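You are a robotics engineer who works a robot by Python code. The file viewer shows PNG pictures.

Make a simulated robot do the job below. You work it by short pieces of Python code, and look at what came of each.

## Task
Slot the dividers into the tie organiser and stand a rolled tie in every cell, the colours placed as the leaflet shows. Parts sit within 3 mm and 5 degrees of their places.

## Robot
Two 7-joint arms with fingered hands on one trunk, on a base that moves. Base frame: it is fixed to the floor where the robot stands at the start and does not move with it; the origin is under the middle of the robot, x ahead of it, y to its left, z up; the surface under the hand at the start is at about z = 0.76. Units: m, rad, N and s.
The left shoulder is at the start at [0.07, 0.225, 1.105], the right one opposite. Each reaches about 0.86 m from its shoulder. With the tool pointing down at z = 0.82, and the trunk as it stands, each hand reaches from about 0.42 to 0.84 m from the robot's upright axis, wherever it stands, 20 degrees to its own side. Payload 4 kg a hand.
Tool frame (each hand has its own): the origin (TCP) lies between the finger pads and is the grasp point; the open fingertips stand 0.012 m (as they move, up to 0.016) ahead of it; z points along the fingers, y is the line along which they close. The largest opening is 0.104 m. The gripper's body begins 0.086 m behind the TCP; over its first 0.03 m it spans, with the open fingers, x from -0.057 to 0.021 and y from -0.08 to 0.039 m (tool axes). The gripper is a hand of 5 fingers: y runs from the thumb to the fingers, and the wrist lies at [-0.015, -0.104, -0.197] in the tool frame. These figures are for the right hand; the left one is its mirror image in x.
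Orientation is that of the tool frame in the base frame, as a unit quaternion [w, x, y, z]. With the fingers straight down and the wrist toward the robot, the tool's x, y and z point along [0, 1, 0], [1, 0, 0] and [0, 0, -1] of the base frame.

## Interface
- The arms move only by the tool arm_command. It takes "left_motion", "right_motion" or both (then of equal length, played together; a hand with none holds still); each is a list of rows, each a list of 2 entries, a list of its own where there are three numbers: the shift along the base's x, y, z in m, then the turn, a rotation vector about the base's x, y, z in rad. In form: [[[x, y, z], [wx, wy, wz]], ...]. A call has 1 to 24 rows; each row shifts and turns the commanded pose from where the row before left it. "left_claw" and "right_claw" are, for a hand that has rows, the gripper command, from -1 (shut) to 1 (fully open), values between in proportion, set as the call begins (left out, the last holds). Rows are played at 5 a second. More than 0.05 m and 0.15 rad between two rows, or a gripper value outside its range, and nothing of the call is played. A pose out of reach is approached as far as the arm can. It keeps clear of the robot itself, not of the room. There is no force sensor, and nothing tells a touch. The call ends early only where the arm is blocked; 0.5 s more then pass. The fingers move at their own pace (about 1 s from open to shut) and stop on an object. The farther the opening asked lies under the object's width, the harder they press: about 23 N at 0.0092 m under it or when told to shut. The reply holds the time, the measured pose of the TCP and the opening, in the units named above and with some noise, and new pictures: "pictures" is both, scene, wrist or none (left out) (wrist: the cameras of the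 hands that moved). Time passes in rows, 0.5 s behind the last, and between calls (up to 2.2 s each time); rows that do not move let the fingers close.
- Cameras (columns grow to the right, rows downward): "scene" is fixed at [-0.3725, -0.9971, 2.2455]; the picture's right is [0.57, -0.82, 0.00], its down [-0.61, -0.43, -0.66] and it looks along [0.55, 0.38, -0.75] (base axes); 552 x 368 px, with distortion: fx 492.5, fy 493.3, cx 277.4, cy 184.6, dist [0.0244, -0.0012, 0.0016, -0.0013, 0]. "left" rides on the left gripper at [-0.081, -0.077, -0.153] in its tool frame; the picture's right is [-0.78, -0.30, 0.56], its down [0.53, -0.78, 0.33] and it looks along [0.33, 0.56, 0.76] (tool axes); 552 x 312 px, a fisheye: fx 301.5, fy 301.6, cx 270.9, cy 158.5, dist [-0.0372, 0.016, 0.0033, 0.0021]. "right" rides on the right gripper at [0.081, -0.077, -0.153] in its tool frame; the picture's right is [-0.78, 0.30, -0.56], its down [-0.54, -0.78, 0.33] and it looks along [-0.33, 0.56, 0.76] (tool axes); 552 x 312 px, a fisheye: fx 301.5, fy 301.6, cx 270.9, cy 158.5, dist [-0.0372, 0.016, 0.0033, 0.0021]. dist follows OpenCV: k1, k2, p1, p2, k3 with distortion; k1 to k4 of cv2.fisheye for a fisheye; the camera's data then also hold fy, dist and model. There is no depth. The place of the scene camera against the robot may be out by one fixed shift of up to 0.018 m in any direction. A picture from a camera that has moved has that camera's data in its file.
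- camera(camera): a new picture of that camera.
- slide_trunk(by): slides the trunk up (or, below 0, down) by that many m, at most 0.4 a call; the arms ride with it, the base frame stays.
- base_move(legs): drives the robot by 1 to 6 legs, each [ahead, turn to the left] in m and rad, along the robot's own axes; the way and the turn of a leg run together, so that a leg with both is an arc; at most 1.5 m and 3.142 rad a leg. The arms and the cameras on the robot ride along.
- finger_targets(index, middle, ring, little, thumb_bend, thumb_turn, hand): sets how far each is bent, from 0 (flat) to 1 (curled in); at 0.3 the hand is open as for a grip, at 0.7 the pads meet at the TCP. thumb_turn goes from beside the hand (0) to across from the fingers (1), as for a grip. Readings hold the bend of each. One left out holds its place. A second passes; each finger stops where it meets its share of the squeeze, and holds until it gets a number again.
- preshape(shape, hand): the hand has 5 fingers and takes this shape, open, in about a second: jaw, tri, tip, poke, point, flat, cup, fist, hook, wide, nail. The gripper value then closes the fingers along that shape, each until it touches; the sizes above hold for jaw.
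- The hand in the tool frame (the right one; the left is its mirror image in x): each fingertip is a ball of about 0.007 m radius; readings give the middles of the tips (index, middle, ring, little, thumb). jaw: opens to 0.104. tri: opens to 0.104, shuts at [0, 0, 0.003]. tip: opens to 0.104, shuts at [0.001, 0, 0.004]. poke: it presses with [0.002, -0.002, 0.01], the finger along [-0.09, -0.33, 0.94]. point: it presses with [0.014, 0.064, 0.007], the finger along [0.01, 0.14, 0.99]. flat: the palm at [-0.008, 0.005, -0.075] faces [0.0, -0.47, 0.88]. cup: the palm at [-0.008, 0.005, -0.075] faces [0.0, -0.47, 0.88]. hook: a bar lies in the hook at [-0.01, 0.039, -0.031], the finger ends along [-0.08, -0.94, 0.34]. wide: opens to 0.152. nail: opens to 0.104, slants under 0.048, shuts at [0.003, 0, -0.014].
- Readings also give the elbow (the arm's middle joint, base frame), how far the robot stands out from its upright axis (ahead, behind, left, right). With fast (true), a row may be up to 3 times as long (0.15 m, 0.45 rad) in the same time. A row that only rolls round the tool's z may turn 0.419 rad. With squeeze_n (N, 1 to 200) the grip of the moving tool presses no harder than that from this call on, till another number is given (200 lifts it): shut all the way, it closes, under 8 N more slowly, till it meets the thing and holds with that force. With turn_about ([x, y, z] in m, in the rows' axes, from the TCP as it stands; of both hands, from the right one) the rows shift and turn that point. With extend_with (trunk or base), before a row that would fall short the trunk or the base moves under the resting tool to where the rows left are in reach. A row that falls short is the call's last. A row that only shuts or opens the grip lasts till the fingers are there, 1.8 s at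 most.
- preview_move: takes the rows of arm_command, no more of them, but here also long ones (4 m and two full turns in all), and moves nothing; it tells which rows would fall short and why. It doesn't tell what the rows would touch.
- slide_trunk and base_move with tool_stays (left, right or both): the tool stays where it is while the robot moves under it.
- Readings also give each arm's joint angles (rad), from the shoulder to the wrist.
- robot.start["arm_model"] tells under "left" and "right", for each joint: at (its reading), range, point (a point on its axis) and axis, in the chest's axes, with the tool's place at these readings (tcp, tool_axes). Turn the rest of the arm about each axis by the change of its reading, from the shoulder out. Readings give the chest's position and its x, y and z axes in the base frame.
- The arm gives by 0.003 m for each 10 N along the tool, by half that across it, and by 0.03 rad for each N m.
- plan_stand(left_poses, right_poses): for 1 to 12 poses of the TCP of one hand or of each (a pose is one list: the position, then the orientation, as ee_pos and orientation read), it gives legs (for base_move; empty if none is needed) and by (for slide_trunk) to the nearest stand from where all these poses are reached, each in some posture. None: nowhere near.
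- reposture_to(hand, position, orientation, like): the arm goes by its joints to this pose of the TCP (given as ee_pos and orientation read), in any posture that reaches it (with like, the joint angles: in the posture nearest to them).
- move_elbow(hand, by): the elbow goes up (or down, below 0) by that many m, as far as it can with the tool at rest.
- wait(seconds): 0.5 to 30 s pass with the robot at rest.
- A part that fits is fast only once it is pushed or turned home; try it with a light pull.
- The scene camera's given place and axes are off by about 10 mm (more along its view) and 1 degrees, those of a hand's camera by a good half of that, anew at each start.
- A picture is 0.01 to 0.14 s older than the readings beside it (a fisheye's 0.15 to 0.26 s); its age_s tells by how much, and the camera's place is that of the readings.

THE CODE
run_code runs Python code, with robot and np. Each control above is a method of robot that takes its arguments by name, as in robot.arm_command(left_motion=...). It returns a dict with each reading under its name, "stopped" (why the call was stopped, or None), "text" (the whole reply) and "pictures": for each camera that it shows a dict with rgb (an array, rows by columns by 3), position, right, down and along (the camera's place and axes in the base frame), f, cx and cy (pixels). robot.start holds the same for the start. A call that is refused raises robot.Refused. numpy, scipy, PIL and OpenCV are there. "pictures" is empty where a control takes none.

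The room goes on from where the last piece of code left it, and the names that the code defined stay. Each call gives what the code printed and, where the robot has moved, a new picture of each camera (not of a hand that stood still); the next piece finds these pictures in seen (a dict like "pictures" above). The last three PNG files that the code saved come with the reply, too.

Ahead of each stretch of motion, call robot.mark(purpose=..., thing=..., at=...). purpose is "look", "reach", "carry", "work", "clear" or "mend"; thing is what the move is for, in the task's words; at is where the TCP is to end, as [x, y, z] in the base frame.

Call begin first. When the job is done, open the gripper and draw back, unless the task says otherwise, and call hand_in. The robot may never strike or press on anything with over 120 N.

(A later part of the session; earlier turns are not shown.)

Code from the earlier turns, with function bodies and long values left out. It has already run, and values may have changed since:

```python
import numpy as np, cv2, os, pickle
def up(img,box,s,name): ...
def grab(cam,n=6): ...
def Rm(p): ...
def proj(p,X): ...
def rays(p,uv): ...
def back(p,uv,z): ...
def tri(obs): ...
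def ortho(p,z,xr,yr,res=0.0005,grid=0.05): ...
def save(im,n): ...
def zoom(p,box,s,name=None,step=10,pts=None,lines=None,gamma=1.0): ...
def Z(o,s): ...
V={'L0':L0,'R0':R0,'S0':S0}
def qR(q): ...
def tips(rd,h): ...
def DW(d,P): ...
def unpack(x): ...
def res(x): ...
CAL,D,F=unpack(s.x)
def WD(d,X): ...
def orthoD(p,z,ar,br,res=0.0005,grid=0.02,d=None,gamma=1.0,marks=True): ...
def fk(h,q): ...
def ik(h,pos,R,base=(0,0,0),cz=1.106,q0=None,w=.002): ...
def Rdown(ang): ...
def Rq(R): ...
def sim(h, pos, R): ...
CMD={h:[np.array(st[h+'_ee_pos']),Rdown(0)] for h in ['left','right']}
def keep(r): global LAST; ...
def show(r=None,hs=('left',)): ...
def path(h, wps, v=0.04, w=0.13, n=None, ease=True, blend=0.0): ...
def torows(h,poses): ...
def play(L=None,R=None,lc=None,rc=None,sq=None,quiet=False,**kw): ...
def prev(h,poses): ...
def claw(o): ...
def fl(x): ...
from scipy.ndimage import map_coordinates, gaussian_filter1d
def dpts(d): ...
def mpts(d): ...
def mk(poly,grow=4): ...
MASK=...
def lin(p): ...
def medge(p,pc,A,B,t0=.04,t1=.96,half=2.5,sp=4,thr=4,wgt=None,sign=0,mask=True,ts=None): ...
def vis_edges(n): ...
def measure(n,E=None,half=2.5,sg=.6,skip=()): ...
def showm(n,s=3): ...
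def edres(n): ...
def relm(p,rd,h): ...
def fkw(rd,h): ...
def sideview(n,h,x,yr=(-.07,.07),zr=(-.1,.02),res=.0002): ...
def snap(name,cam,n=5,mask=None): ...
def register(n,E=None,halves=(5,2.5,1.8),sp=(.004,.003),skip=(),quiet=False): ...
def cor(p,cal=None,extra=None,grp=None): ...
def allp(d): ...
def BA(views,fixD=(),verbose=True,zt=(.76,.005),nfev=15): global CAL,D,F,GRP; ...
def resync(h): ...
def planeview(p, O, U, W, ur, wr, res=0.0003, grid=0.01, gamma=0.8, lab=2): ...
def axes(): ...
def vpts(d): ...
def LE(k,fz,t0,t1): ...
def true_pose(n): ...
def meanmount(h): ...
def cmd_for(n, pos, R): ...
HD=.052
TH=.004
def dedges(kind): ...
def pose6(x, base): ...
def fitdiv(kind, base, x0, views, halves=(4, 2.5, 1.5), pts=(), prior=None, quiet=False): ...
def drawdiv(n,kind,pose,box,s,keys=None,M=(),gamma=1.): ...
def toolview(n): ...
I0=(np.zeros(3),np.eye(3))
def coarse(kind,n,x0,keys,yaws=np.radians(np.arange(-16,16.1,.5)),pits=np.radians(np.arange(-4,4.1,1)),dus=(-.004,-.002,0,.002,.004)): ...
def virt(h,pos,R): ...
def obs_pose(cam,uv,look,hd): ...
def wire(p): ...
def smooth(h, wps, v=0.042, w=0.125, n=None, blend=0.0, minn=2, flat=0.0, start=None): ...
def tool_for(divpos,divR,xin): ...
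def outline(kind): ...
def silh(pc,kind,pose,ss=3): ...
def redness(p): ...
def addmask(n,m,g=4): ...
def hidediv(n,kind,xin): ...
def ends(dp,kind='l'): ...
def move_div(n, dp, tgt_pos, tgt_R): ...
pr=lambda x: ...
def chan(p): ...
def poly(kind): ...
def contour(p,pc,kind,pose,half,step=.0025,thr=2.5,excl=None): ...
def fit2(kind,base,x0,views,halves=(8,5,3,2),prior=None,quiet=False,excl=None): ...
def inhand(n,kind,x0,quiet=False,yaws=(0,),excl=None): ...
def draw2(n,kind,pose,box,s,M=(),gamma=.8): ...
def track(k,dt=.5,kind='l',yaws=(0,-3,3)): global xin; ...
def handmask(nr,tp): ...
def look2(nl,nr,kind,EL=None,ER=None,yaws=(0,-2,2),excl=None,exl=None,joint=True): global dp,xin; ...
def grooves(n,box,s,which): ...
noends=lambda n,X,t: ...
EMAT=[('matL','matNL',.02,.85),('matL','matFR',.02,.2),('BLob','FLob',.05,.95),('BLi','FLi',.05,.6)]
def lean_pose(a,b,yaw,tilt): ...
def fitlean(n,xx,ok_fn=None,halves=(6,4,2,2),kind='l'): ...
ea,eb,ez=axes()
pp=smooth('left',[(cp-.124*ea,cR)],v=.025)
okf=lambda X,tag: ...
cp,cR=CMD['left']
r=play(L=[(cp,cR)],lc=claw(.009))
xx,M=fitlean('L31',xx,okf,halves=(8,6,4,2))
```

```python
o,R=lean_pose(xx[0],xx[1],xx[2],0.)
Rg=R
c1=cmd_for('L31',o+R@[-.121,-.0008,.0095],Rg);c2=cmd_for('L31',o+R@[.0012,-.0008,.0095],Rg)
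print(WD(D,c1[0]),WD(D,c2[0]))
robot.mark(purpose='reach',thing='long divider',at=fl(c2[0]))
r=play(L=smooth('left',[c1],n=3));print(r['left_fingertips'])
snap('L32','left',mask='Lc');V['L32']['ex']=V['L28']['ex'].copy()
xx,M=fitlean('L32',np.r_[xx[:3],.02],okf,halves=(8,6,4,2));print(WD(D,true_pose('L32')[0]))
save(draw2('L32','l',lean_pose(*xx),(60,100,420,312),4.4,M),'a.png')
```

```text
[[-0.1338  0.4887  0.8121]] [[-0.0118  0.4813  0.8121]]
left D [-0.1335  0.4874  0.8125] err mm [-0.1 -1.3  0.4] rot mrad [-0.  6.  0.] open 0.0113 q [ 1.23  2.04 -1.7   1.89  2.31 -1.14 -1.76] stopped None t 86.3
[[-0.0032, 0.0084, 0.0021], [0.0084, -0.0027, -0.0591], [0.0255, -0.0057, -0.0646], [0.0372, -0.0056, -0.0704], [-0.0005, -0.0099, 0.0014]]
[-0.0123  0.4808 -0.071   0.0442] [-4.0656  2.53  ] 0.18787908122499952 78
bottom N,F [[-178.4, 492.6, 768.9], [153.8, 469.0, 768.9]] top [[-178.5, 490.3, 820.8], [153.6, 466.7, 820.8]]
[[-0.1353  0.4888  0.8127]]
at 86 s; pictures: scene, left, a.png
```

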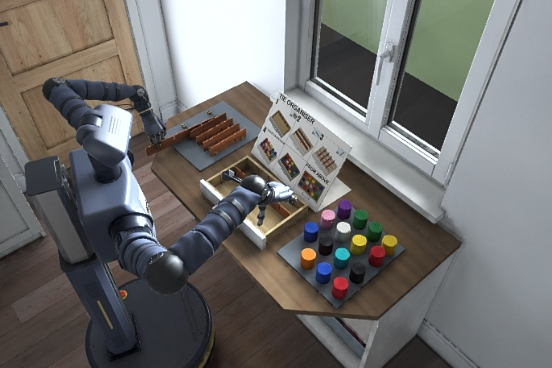

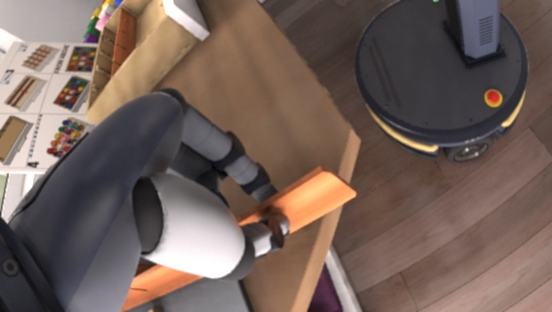

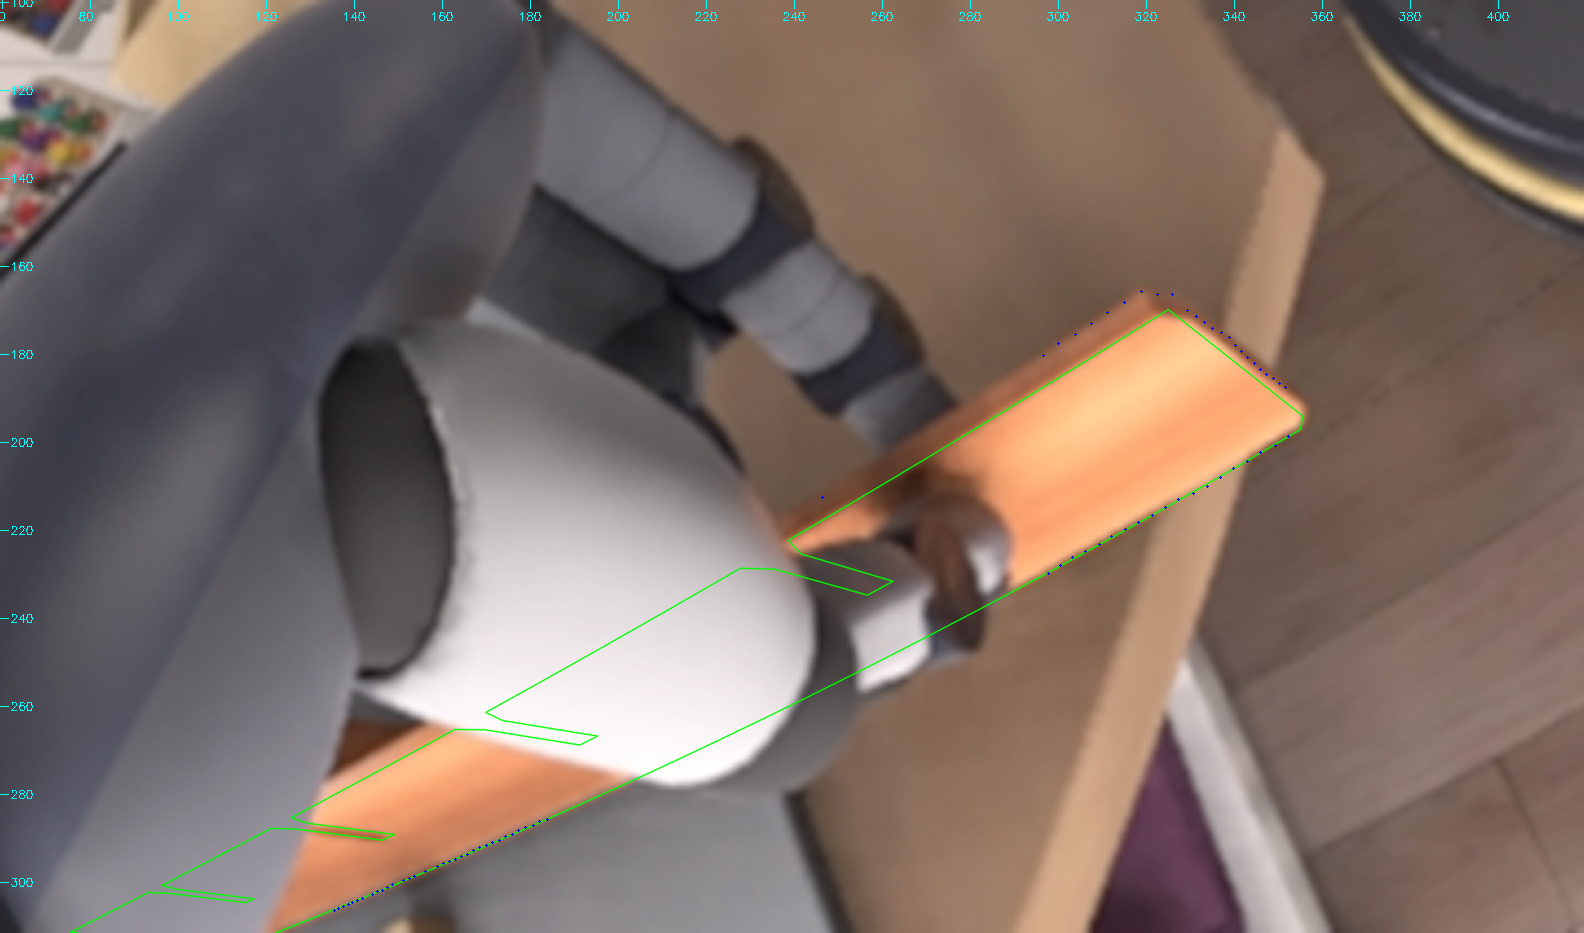

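```python
r=play(L=[tuple(CMD['left'])],lc=claw(.016));print(r['left_fingertips'],r['left_bend'])
snap('L33','left',mask='Lc');V['L33']['ex']=V['L28']['ex'].copy()
xx,M=fitlean('L33',np.r_[xx[:3],.02],okf,halves=(8,6,4,2));print(WD(D,true_pose('L33')[0]))
```

```text
left D [-0.1335  0.4875  0.8125] err mm [-0.1 -1.2  0.4] rot mrad [-0.  8.  5.] open 0.015 q [ 1.23  2.04 -1.7   1.89  2.31 -1.14 -1.76] stopped None t 87.4
[[-0.0008, 0.0138, 0.004], [0.0082, -0.0046, -0.0526], [0.025, -0.0075, -0.0593], [0.0366, -0.0072, -0.0652], [-0.0001, -0.0144, 0.0028]] [0.64, 0.96, 0.98, 0.98, 0.64, 1.0]
[-0.0129  0.4825 -0.0759  0.0024] [-4.3495  0.1403] 0.21020069328788724 86
bottom N,F [[-178.9, 495.1, 768.8], [153.1, 469.8, 768.8]] top [[-178.9, 495.0, 820.8], [153.1, 469.7, 820.8]]
[[-0.1353  0.4888  0.8128]]
at 87 s; pictures: scene, left
```

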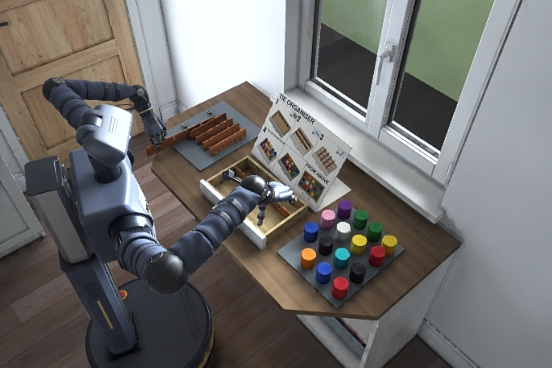

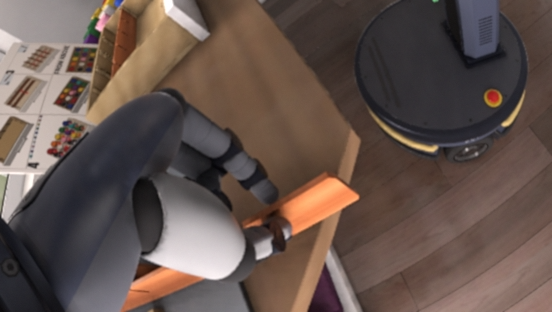

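```python
o,R=lean_pose(xx[0],xx[1],xx[2],0.)
c1=cmd_for('L33',o+R@[-.115,0,.009],R);c2=cmd_for('L33',o+R@[.001,0,.009],R)
robot.mark(purpose='reach',thing='long divider',at=fl(c2[0]))
r=play(L=[c1]+smooth('left',[c2],v=.028,start=c1))
snap('L34','left',mask='Lc')
register('L34',E=EMAT,sp=(.003,.002));print(WD(D,true_pose('L34')[0]))
ex_far=lambda n,X,t:((t=='top')|(t=='F')|np.char.startswith(t,'slot'))&(X[:,0]>0)
xin,M,g=inhand('L34','l',np.array([0,0,0,-.001,0,-.009]),excl=ex_far)
save(draw2('L34t','l',pose6(xin,I0),(100,20,552,312),3.5,M),'a.png')
```

```text
left D [-0.0096  0.4823  0.8129] err mm [ 0.8 -0.2  1.8] rot mrad [-3.  2.  4.] open 0.0181 q [ 1.25  1.69 -1.59  1.5   2.32 -1.25 -1.71] stopped None t 89.6
L34 ex [-2.2  0.1 -2.  -0.8  2.1 -0.4] sd [2.3 2.5 1.6 0.3 1.  1. ]
L34 [('matL-matNL', 52, -0.02), ('matL-matFR', 14, -0.13), ('BLob-FLob', 27, -0.15), ('BLi-FLi', 13, 0.0)]
[[-0.0112  0.4824  0.8112]]
fit deg [-0.6  -0.49  0.14] mm [-1.  -0.3 -9.5] sd [0.17 0.31 0.12 0.2  0.36 0.78] good 146
   L34t [('N', 13, 0.05), ('bot', 86, 0.04), ('slot-104', 6, -0.69), ('slot-32', 6, -0.07), ('slot-37', 4, 0.0), ('slot-99', 4, -0.85), ('top', 44, 0.01)]
at 90 s; pictures: scene, left, a.png
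```

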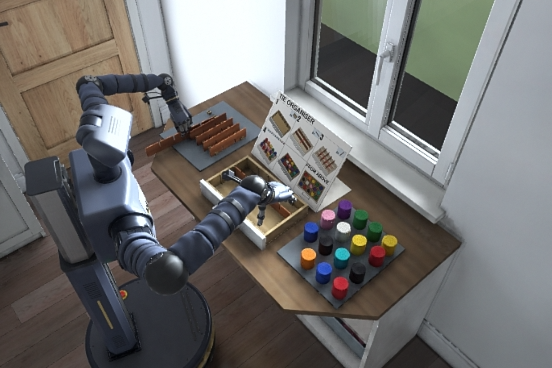

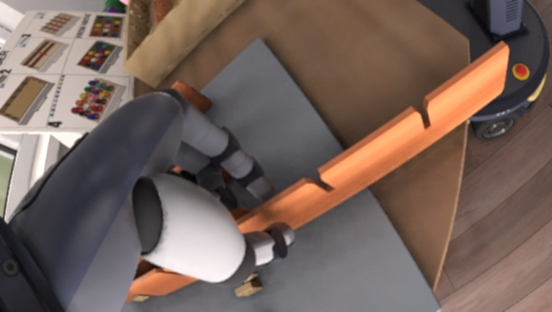

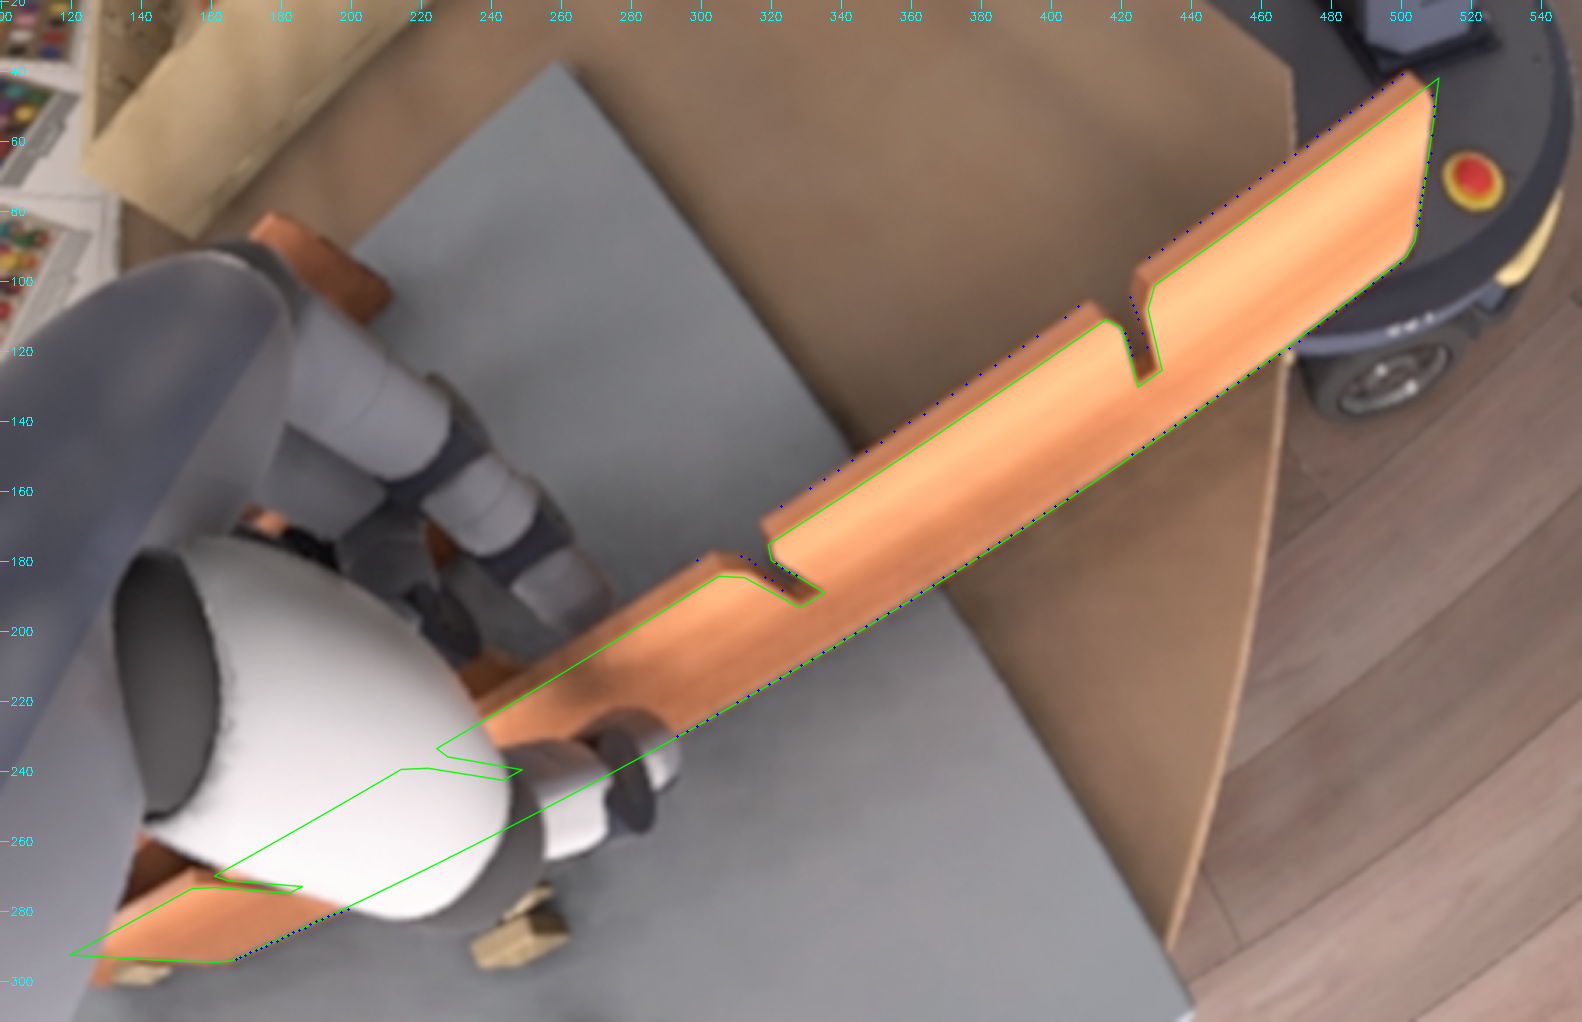

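```python
cp,cR=CMD['left']
r=play(L=[(cp,cR)],lc=claw(.0015),sq=200);print(r['left_fingertips'])
robot.mark(purpose='carry',thing='long divider',at=fl(cp+[0,0,.08]))
r=play(L=smooth('left',[(cp+[0,0,.08],cR)],n=6));print(r['left_fingertips'])
snap('L35','left',mask='Lg')
xin,M,g=inhand('L35','l',np.array([.08,0,0,-.001,0.001,-.011]),yaws=(0,-4,4,8),excl=ex_far)
save(draw2('L35t','l',pose6(xin,I0),(100,20,552,312),3.5,M),'a.png')
```

```text
left D [-0.0096  0.4825  0.8127] err mm [0.8 0.  1.6] rot mrad [-1.  2.  4.] open 0.0007 q [ 1.25  1.69 -1.59  1.5   2.32 -1.25 -1.71] stopped None t 90.9
[[-0.0016, 0.0059, 0.0036], [0.0092, -0.0041, -0.0488], [0.0255, -0.0075, -0.0568], [0.0363, -0.0082, -0.0636], [-0.0002, -0.0074, 0.0016]]
left D [-0.011   0.4828  0.8916] err mm [-0.5  0.6  0.5] rot mrad [-1.  0.  2.] open 0.0001 q [ 1.31  1.74 -1.41  1.55  2.26 -1.44 -1.55] stopped None t 92.5
[[-0.0016, 0.0059, 0.0036], [0.0091, -0.0018, -0.0589], [0.0247, -0.0045, -0.0649], [0.0372, -0.0061, -0.0714], [0.0025, -0.0073, 0.0016]]
fit deg [ 4.1  -4.53 -1.85] mm [  5.2  -1.2 -10.2] sd [2.   3.33 1.42 1.02 1.41 2.92] good 33
   L35t [('bot', 48, 0.02), ('slot-32', 5, 0.02)]
at 93 s; pictures: scene, left, a.png
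```

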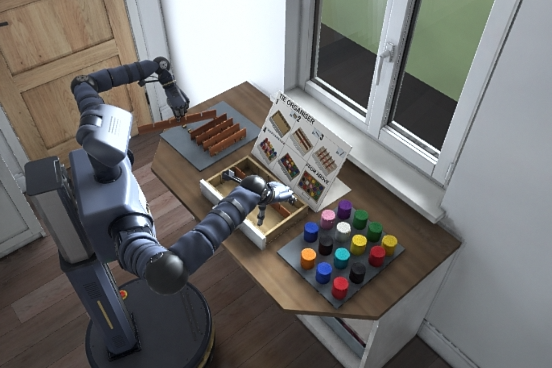

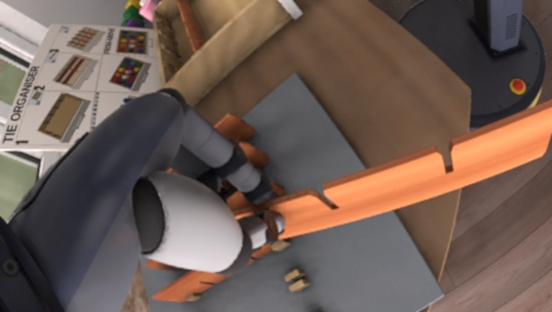

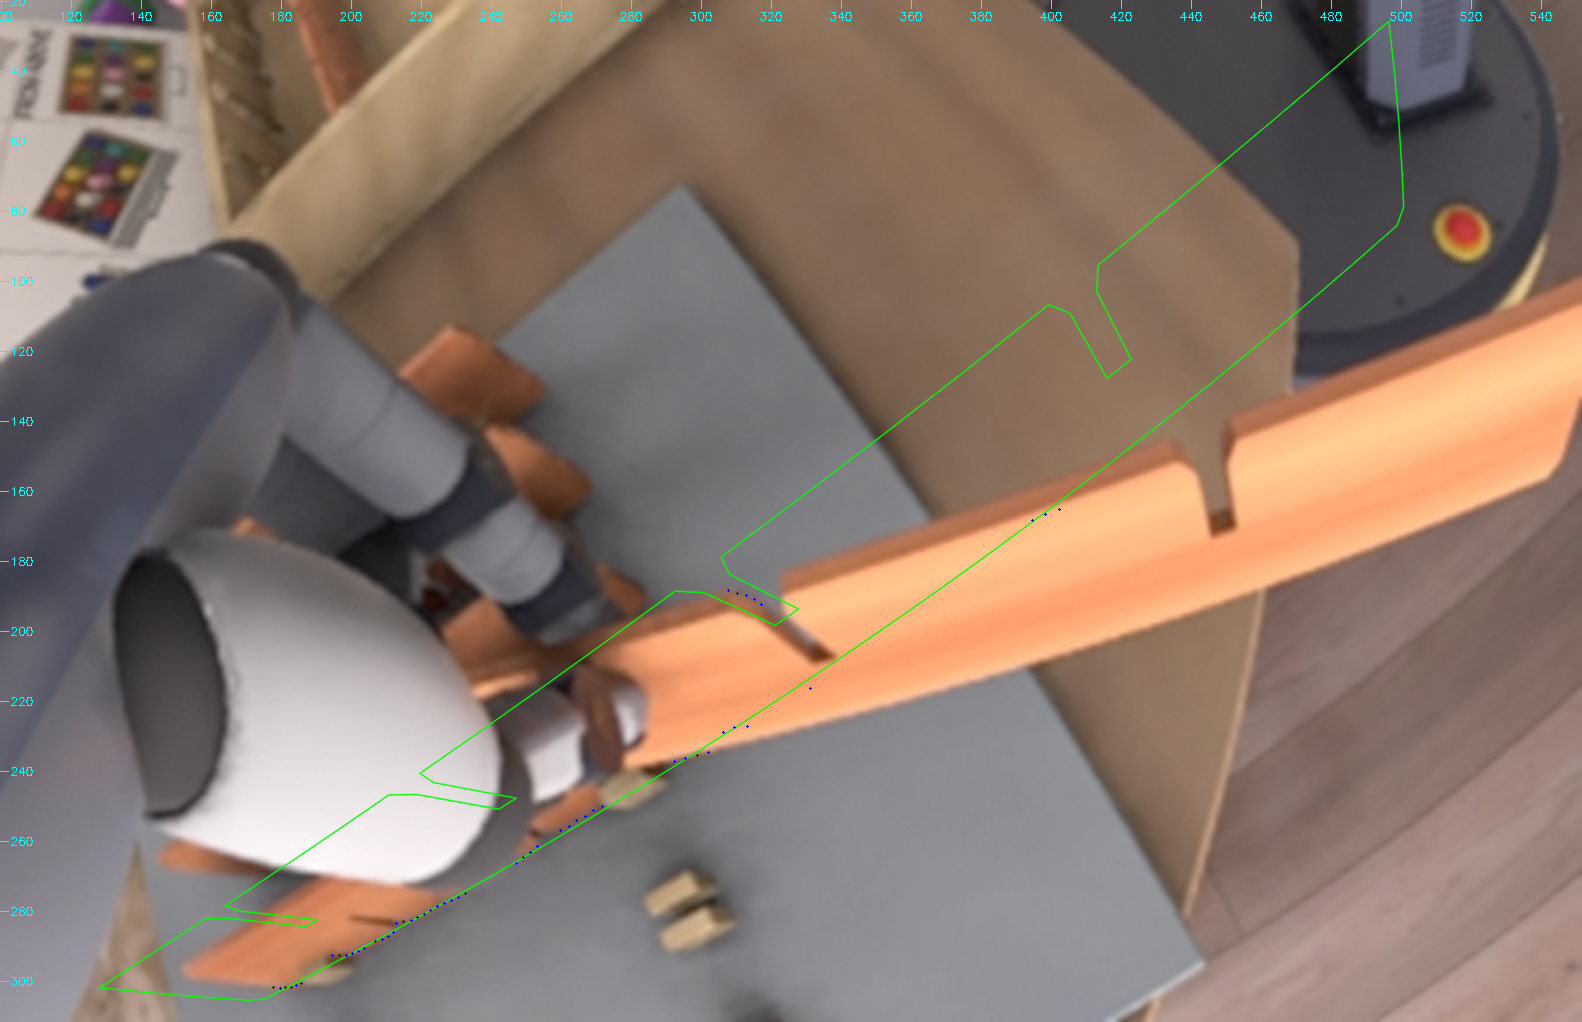

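```python
ex_f2=lambda n,X,t:(X[:,0]>0.01)
xin,M,g=inhand('L35','l',np.array([.1,0,.28,-.001,0.001,-.011]),yaws=(0,-2,2),excl=ex_f2)
save(draw2('L35t','l',pose6(xin,I0),(100,20,552,312),3.5,M),'a.png')
def track(k,dt=.5,kind='l',yaws=(0,-3,3),excl=None):
    global xin
    for i in range(k):
        r=keep(robot.wait(seconds=dt))
        snap('Lw','left',n=2,mask='Lg');x,M,g=inhand('Lw',kind,xin,quiet=True,yaws=yaws,excl=excl)
        print(r['clock'],np.degrees(x[:3]).round(2),(x[3:]*1000).round(1),g,np.array(r['left_fingertips'])[[0,4]].tolist(),r['left_bend'])
        if g<(100 if kind=='l' else 60): print('lost');break
        xin=x
track(3,excl=ex_f2)
```

```text
fit deg [ 8.99  0.1  15.24] mm [ -1.5   0.5 -10.4] sd [0.14 0.24 0.09 0.13 0.24 0.62] good 131
   L35t [('N', 3, 0.0), ('bot', 68, 0.02), ('slot-104', 6, -1.36), ('slot-32', 8, 0.57), ('slot-37', 5, 0.12), ('slot-99', 6, -0.57), ('top', 45, 0.01)]
93.0 [ 9.34  0.4  16.3 ] [ -1.5   0.7 -10.4] 121 [[-0.0016, 0.0059, 0.0036], [0.0007, -0.0067, 0.0025]] [0.7, 1.0, 1.0, 1.0, 0.69, 1.0]
93.5 [ 9.19  0.34 14.33] [ -1.4   0.6 -10. ] 127 [[-0.0016, 0.0059, 0.0036], [0.0007, -0.0067, 0.0025]] [0.7, 1.0, 1.0, 1.0, 0.69, 1.0]
94.0 [ 9.18  0.06 14.45] [-1.2  0.9 -9.1] 124 [[-0.0016, 0.0059, 0.0036], [0.0007, -0.0067, 0.0025]] [0.7, 1.0, 1.0, 1.0, 0.69, 1.0]
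at 94 s; pictures: scene, a.png
```

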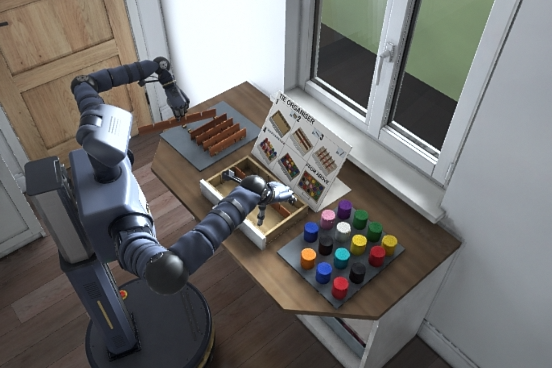

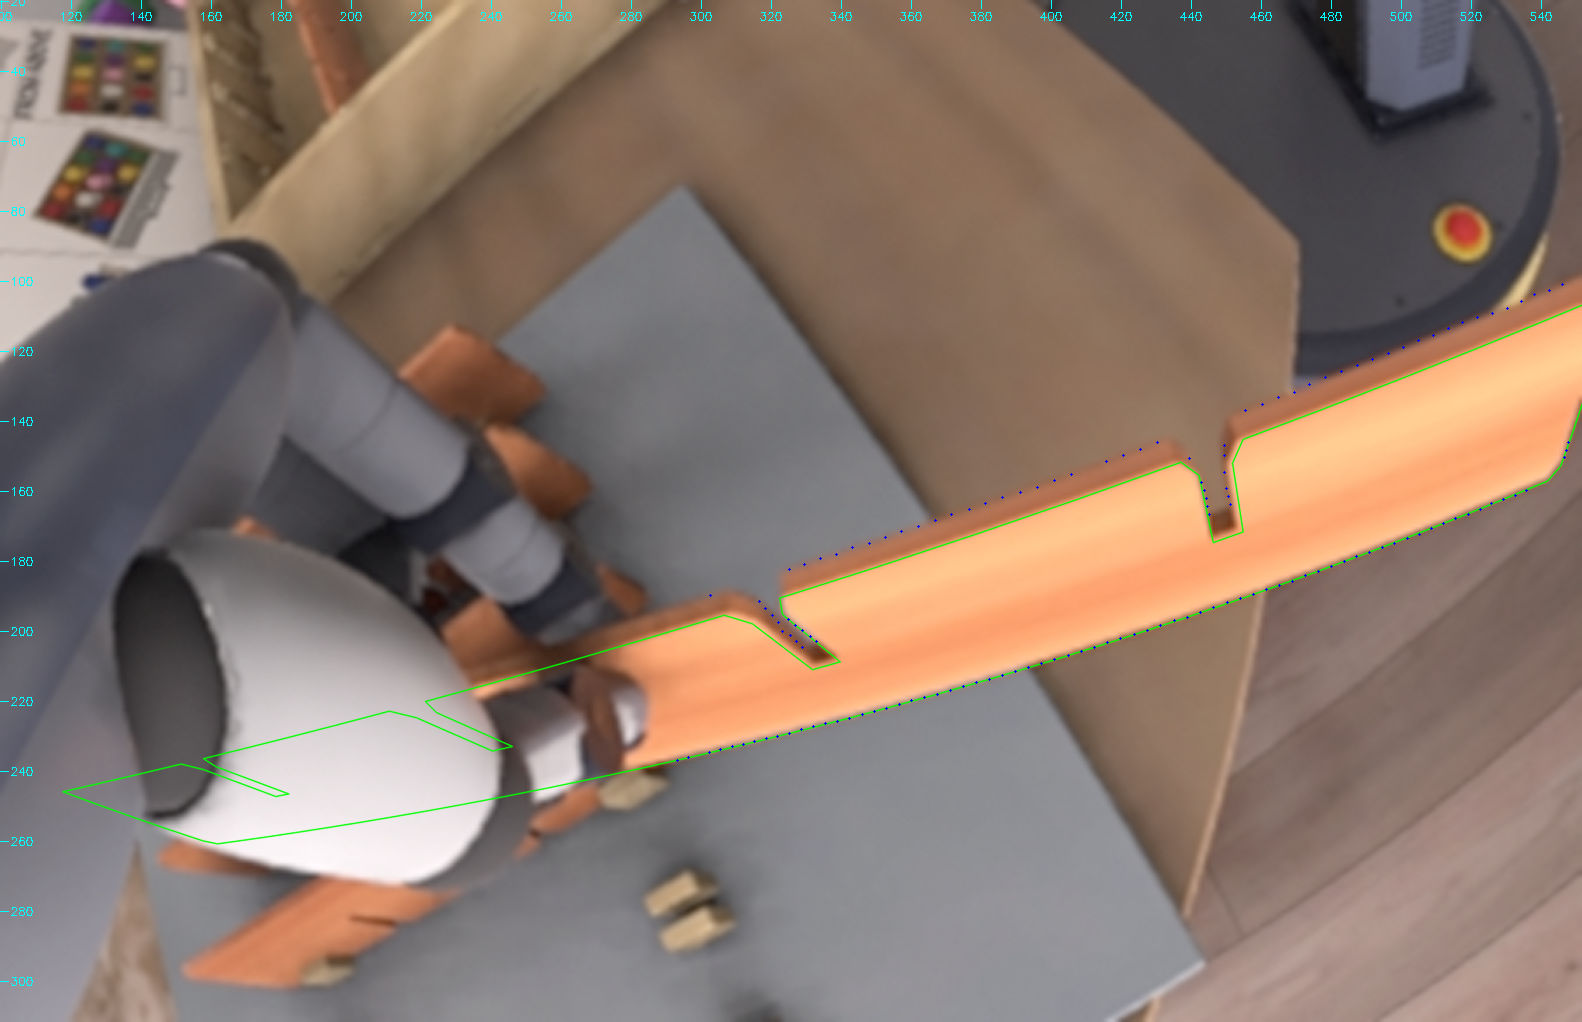

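```python
yw=D['yaw']
gp,gR=tool_for(DW(D,[-.034,0,.836+HD])[0],Rdown(yw),xin)
via=tool_for(DW(D,[-.034,.05,.853+HD])[0],Rdown(yw-.15),xin)
pp=smooth('left',[via,(gp,gR)],blend=1.,v=.04,w=.13);print(len(pp),prev('left',pp))
for p,R in pp[::3]+pp[-1:]: ends(pose6(xin,(p,R)))
```

```text
24 every row is in reach
left fingertips at the last pose, as now bent (base frame): [[0.563, -0.215, 0.876], [0.545, -0.203, 0.936], [0.542, -0.187, 0.942], [0.539, -0.175, 0.947], [0.55, -0.212, 0.876]]
bottom N,F [[-168.1, 539.6, 851.8], [148.1, 435.4, 846.1]] top [[-169.9, 531.5, 903.1], [146.3, 427.3, 897.5]]
bottom N,F [[-175.4, 490.2, 850.3], [151.1, 424.6, 848.0]] top [[-176.6, 482.4, 901.7], [149.9, 416.8, 899.4]]
bottom N,F [[-182.6, 387.5, 848.0], [150.0, 403.5, 851.4]] top [[-182.8, 380.6, 899.5], [149.8, 396.6, 903.0]]
bottom N,F [[-175.9, 248.7, 846.2], [132.8, 373.4, 854.7]] top [[-175.2, 243.4, 897.9], [133.5, 368.0, 906.4]]
bottom N,F [[-147.6, 102.5, 846.5], [94.2, 331.3, 856.1]] top [[-146.5, 99.1, 898.4], [95.3, 327.9, 908.0]]
bottom N,F [[-104.5, -21.7, 849.1], [42.8, 276.8, 855.3]] top [[-103.7, -23.2, 901.1], [43.6, 275.4, 907.2]]
bottom N,F [[-63.4, -107.9, 849.9], [-3.7, 219.7, 851.1]] top [[-63.2, -108.2, 901.9], [-3.5, 219.4, 903.1]]
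bottom N,F [[-38.8, -156.9, 839.3], [-29.2, 176.0, 839.3]] top [[-38.8, -156.9, 891.3], [-29.2, 176.0, 891.3]]
bottom N,F [[-34.0, -166.5, 836.0], [-34.0, 166.5, 836.0]] top [[-34.0, -166.5, 888.0], [-34.0, 166.5, 888.0]]
at 94 s; pictures: scene
```

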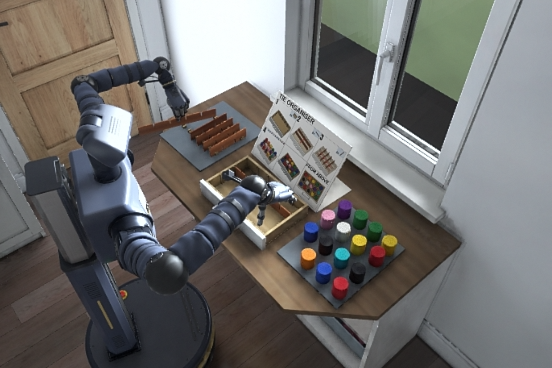

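```python
via=tool_for(DW(D,[-.034,.05,.861+HD])[0],Rdown(yw-.15),xin)
pp=smooth('left',[via,(gp,gR)],blend=1.,v=.04,w=.135);print(len(pp))
robot.mark(purpose='carry',thing='long divider',at=fl(gp))
r=play(L=pp);print(r['left_fingertips'])
r=keep(robot.wait(seconds=.5))
dj,M2=look2('L36','R15','l',yaws=(0,-3,3,-6,-10,-14),exl=ex_f2,excl=lambda n,X,t:(X[:,0]>0.01)&(n[0]=='L'))
save(draw2('L36','l',dj,(0,0,552,312),3,M2),'a.png');save(draw2('R15','l',dj,(0,0,230,200),6,M2),'b.png')
```

```text
23
left D [-0.034   0.0016  0.8786] err mm [-0.1  0.5 -0.2] rot mrad [-4.  3. -4.] open 0.0 q [ 1.49  0.35 -1.65  2.02  0.8  -1.99  2.16] stopped None t 99.0
[[-0.0016, 0.0059, 0.0036], [0.0091, -0.0018, -0.0589], [0.0246, -0.0038, -0.0654], [0.0372, -0.0061, -0.0714], [-0.001, -0.0065, 0.0021]]
fit deg [ 7.09 -1.87  8.  ] mm [-1.5  1.2 -4.4] sd [0.15 0.41 0.18 0.27 0.39 0.9 ] good 105
   L36t [('N', 16, -0.04), ('bot', 64, -0.01), ('slot-32', 5, 0.36), ('slot-37', 4, 0.27), ('top', 26, 0.01)]
L36 ex [ 3.4  1.8 -1.8  2.1 -0.3  0.5] sd [1.7 2.4 1.7 0.3 0.3 0.2]
L36 [('BLi-BRi', 49, 0.14), ('FLi-FRi', 24, -0.07), ('BLi-FLi', 5, 0.22), ('BRi-FRi', 28, 0.02), ('BLo-FLo', 5, 0.06), ('BRo-FRo', 25, -0.1)]
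R15 ex [ 0.8  0.1  3.   0.3  1.8 -0.1] sd [2.6 2.5 1.7 0.7 0.9 1.3]
R15 [('BLi-BRi', 13, 0.05), ('FLi-FRi', 14, -0.61), ('BRi-FRi', 17, -0.04), ('BRo-FRo', 25, 0.07), ('PLf-PRf', 33, 0.31), ('PLb-PRb', 30, -0.09)]
left only: bottom N,F [[-13.5, -166.5, 838.5], [-48.0, 164.4, 825.2]] top [[-15.4, -164.6, 890.5], [-49.9, 166.3, 877.2]]
fit deg [ 0.19 -0.68 -0.2 ] mm [-0.2 -0.1  1. ] sd [0.17 0.38 0.22 0.33 0.5  0.87] good 110
   L36 [('N', 13, 0.06), ('bot', 65, 0.04), ('slot-32', 6, 1.1), ('slot-37', 4, -0.12), ('slot-99', 1, 0.73), ('top', 31, 0.02)]
   R15 [('N', 9, -1.32), ('bot', 33, -0.12), ('top', 7, -1.22)]
both: bottom N,F [[-13.1, -167.2, 839.6], [-48.6, 163.5, 822.3]] top [[-14.9, -164.7, 891.5], [-50.4, 166.0, 874.2]]
at 100 s; pictures: scene, left, a.png, b.png
```

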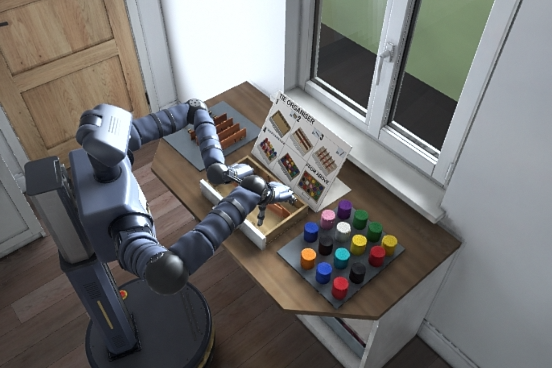

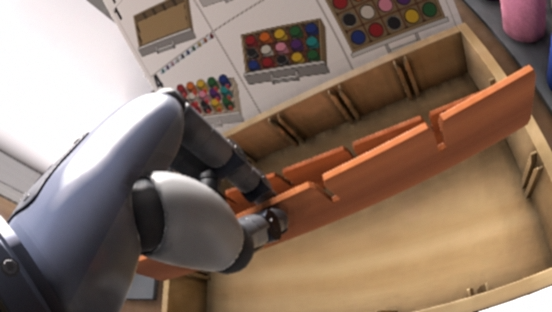

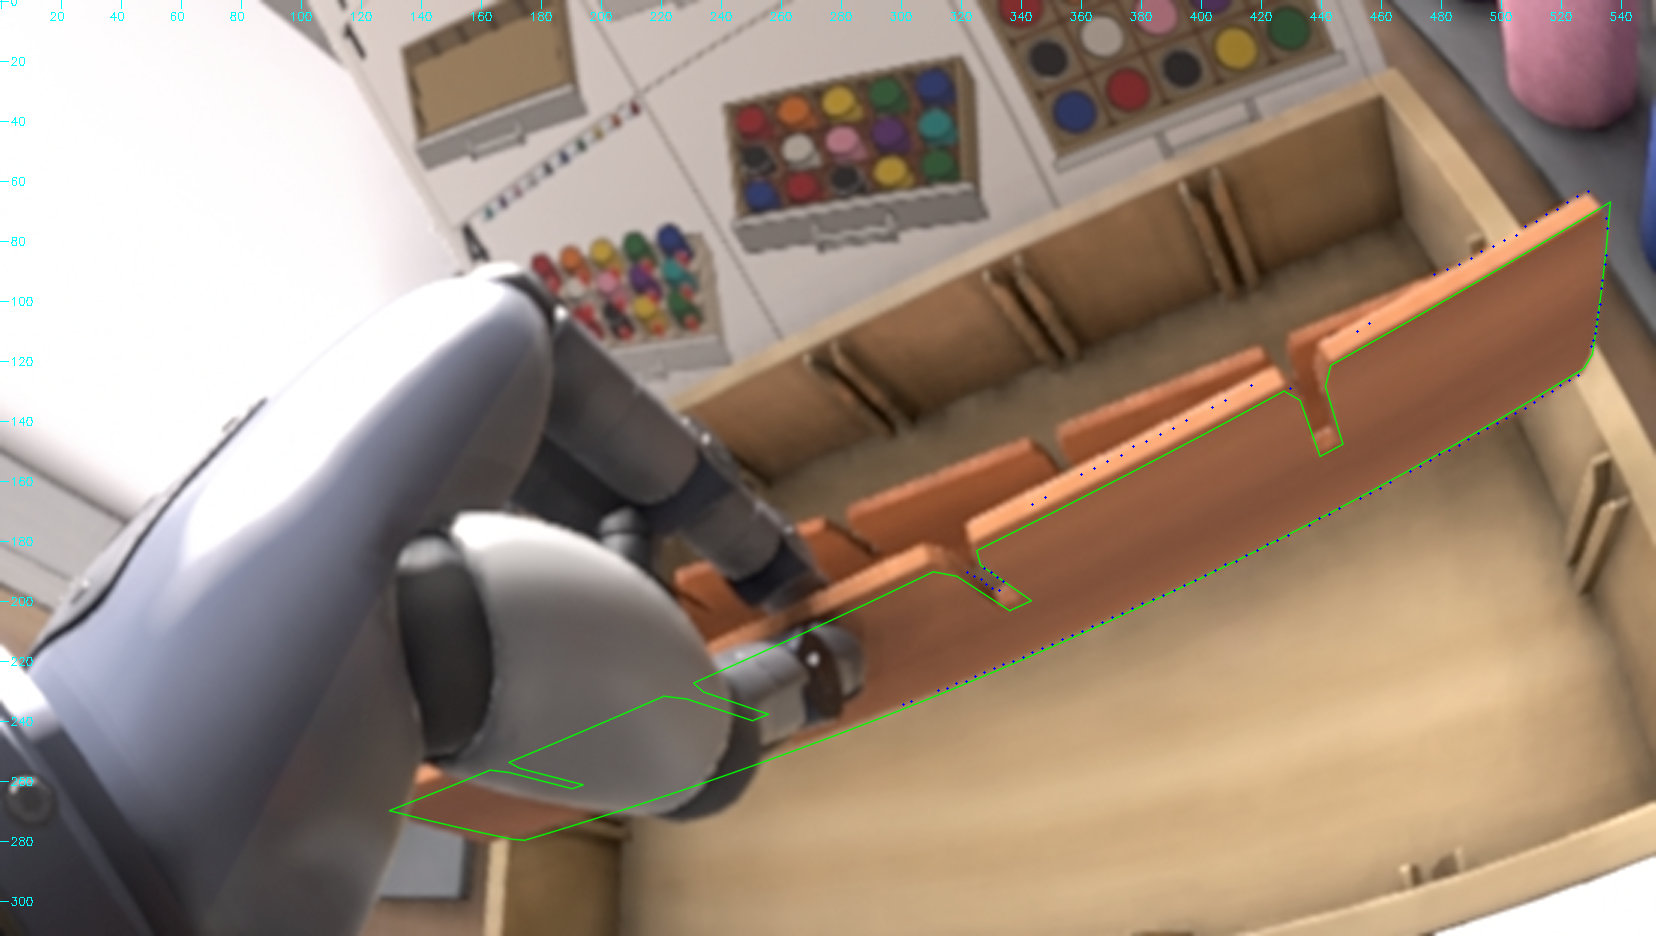

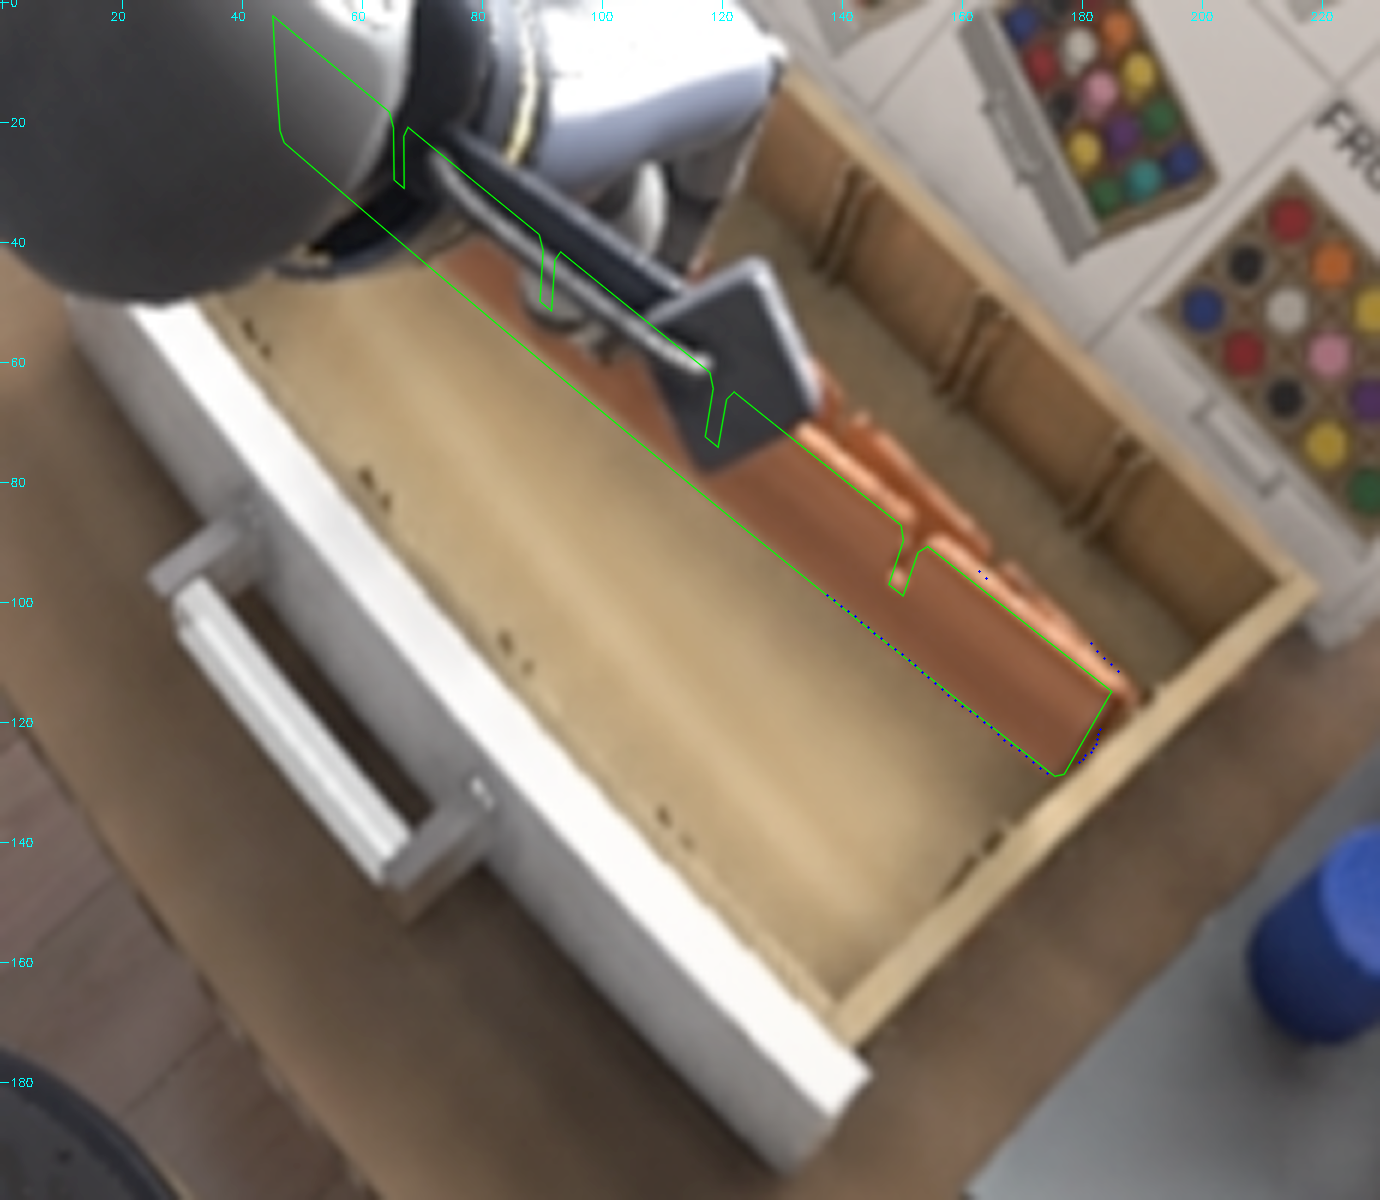

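```python
OTHERS={'in_l0':('l',(DW(D,[.0337,0,.8207])[0],Rdown(D['yaw'])))}
for k in ['s1','s2','s3','s4']: OTHERS[k]=('s',(DW(D,[D[k+'a'],D[k+'b'],D['zm']+HD])[0],Rdown(D['yaw']-np.pi/2+.007)))
def setbg(n,skip=()):
    pc=cor(V[n]);m=np.zeros((312,552))
    for k,(kind,pose) in OTHERS.items():
        if k in skip: continue
        c=(pose[0]-pc['position'])@Rm(pc)
        if c[2]>.05: m=np.maximum(m,silh(pc,kind,pose))
    V[n]['bg']=cv2.dilate((m>.2).astype(np.uint8),np.ones((5,5),np.uint8))>0
def contour(p,pc,kind,pose,half,step=.0025,thr=2.5,excl=None):
    o,R=pose;P=poly(kind);S=silh(pc,kind,pose,ss=4);Xs=[];Ts=[];tag=[]
    for i,(a,b) in enumerate(zip(P,np.roll(P,-1,0))):
        l=np.linalg.norm(b-a)
        if l<.01: continue
        u=np.linspace(.002/l,1-.002/l,max(3,int(l/step)));Q=a+u[:,None]*(b-a)
        kindt='h' if abs(b[0]-a[0])>abs(b[1]-a[1]) else ('e' if l>.03 else 's')
        nm={'h':'top' if a[1]<.01 else 'bot','e':'N' if a[0]<0 else 'F','s':'slot%+d'%round(a[0]*1000)}[kindt]
        for w in (-TH/2,TH/2):
            Xs.append(np.c_[Q[:,0],np.full(len(Q),w),Q[:,1]]);Ts.append(np.tile([(b-a)[0]/l,0,(b-a)[1]/l],(len(Q),1)));tag+=[nm]*len(Q)
    X=np.vstack(Xs);T=np.vstack(Ts);tag=np.array(tag,dtype='U12')
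    uv=proj(pc,o+X@R.T);tg=proj(pc,o+(X+1e-4*T)@R.T)-uv;tg/=np.linalg.norm(tg,axis=1)[:,None];nr=np.c_[-tg[:,1],tg[:,0]]
    sm=lambda Q:map_coordinates(S,[Q[:,1],Q[:,0]],order=1)
    s1,s2,s0=sm(uv+1.1*nr),sm(uv-1.1*nr),sm(uv);fl_=s1>s2;nr[fl_]*=-1
    ok=(np.abs(s1-s2)>.75)&(np.abs(s0-.5)<.2)&(uv[:,0]>3)&(uv[:,0]<548)&(uv[:,1]>3)&(uv[:,1]<308)
    ii=lambda m:m[np.clip(uv[:,1],0,311).astype(int),np.clip(uv[:,0],0,551).astype(int)]
    ok&=~ii(p.get('hmask',p['mask']))
    bg=ii(p['bg']) if 'bg' in p else np.zeros(len(uv),bool)
    ok&=~(bg&np.char.startswith(tag,'slot'))
    if excl is not None: ok&=~excl(X,tag)
    X,uv,nr,tg,tag,bg=X[ok],uv[ok],nr[ok],tg[ok],tag[ok],bg[ok]
    if not len(X): return X,uv,nr,tag
    s=np.arange(-half-2,half+2.01,.1)
    if 'lum' not in p: p['lum']=p['rgb'].astype(np.float32).mean(2)
    G=[]
    for I in (chan(p),p['lum']):
        pr=0
        for e in (-1,0,1):
            Q=uv[:,None,:]+s[None,:,None]*nr[:,None,:]+e*tg[:,None,:]
            pr=pr+cv2.remap(I,Q[...,0].astype(np.float32),Q[...,1].astype(np.float32),cv2.INTER_CUBIC,borderMode=cv2.BORDER_REPLICATE)/3
        G.append(-gaussian_filter1d(pr,6,axis=1,order=1)*10)
    g=np.where(bg[:,None],np.where((tag=='top')[:,None],G[1],np.abs(G[1]))*.7,G[0])
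    tag=np.where(bg,np.char.add(tag,'*'),tag)
    k=np.argmax(np.where(np.abs(s)<=half+.01,g,-1e9),1);ok=(g[np.arange(len(k)),k]>thr)&(np.abs(s[k])<half-.05)
    return X[ok],(uv+s[k][:,None]*nr)[ok],nr[ok],tag[ok]
def inhand(n,kind,x0,quiet=False,yaws=(0,),excl=None,skip=(),zs=.002):
    setbg(n,skip);t=toolview(n);V[t]['hmask']=V[n].get('hmask',MASK['Lg']);best=None
    pr=lambda x:(x-np.r_[0,0,0,x0[3],.0005,x0[5]])/[.15,.05,.5,.005,.002,zs]
    for y in yaws:
        x=np.array(x0,float);x[2]+=np.radians(y)
        try: x,M,g=fit2(kind,I0,x,[t],prior=pr,quiet=True,excl=excl)
        except Exception as e: continue
        if best is None or g>best[2]: best=(x,M,g)
    return fit2(kind,I0,best[0],[t],halves=(2,),prior=pr,quiet=quiet,excl=excl)
xin,M,g=inhand('L36','l',np.array([.16,0,.14,-.0014,.0007,-.010]),yaws=(0,-1,1))
dp=pose6(xin,true_pose('L36'));ends(dp);setbg('R15')
xx,M2,g=fit2('l',dp,np.zeros(6),['L36','R15'],halves=(3,2));dj=pose6(xx,dp);ends(dj)
save(draw2('L36','l',dj,(0,0,552,312),3,M2),'a.png');save(draw2('R15','l',dj,(60,20,230,160),8,M2),'b.png')
```

```text
fit deg [ 8.23 -0.18  7.53] mm [-2.4  0.8 -9.2] sd [0.15 0.11 0.04 0.17 0.11 0.25] good 164
   L36t [('F', 8, 0.07), ('N', 17, -0.0), ('bot', 93, 0.09), ('slot-32', 3, 0.1), ('slot-37', 2, 0.11), ('top', 10, -0.0), ('top*', 38, -0.0)]
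bottom N,F [[-13.8, -166.1, 838.7], [-51.9, 164.7, 834.4]] top [[-14.4, -165.5, 890.7], [-52.6, 165.3, 886.4]]
fit deg [-0.   -0.01 -0.01] mm [-0. -0. -0.] sd [0.13 0.1  0.04 0.13 0.13 0.24] good 231
   L36 [('F', 8, 0.06), ('N', 17, -0.03), ('bot', 98, 0.01), ('slot-32', 3, 0.12), ('slot-37', 2, 0.09), ('top', 10, 0.18), ('top*', 38, 0.01)]
   R15 [('N*', 11, 0.01), ('bot', 32, 0.11), ('top*', 24, -0.42)]
bottom N,F [[-13.8, -166.1, 838.8], [-52.0, 164.7, 834.4]] top [[-14.4, -165.5, 890.8], [-52.6, 165.3, 886.4]]
at 100 s; pictures: a.png, b.png
```

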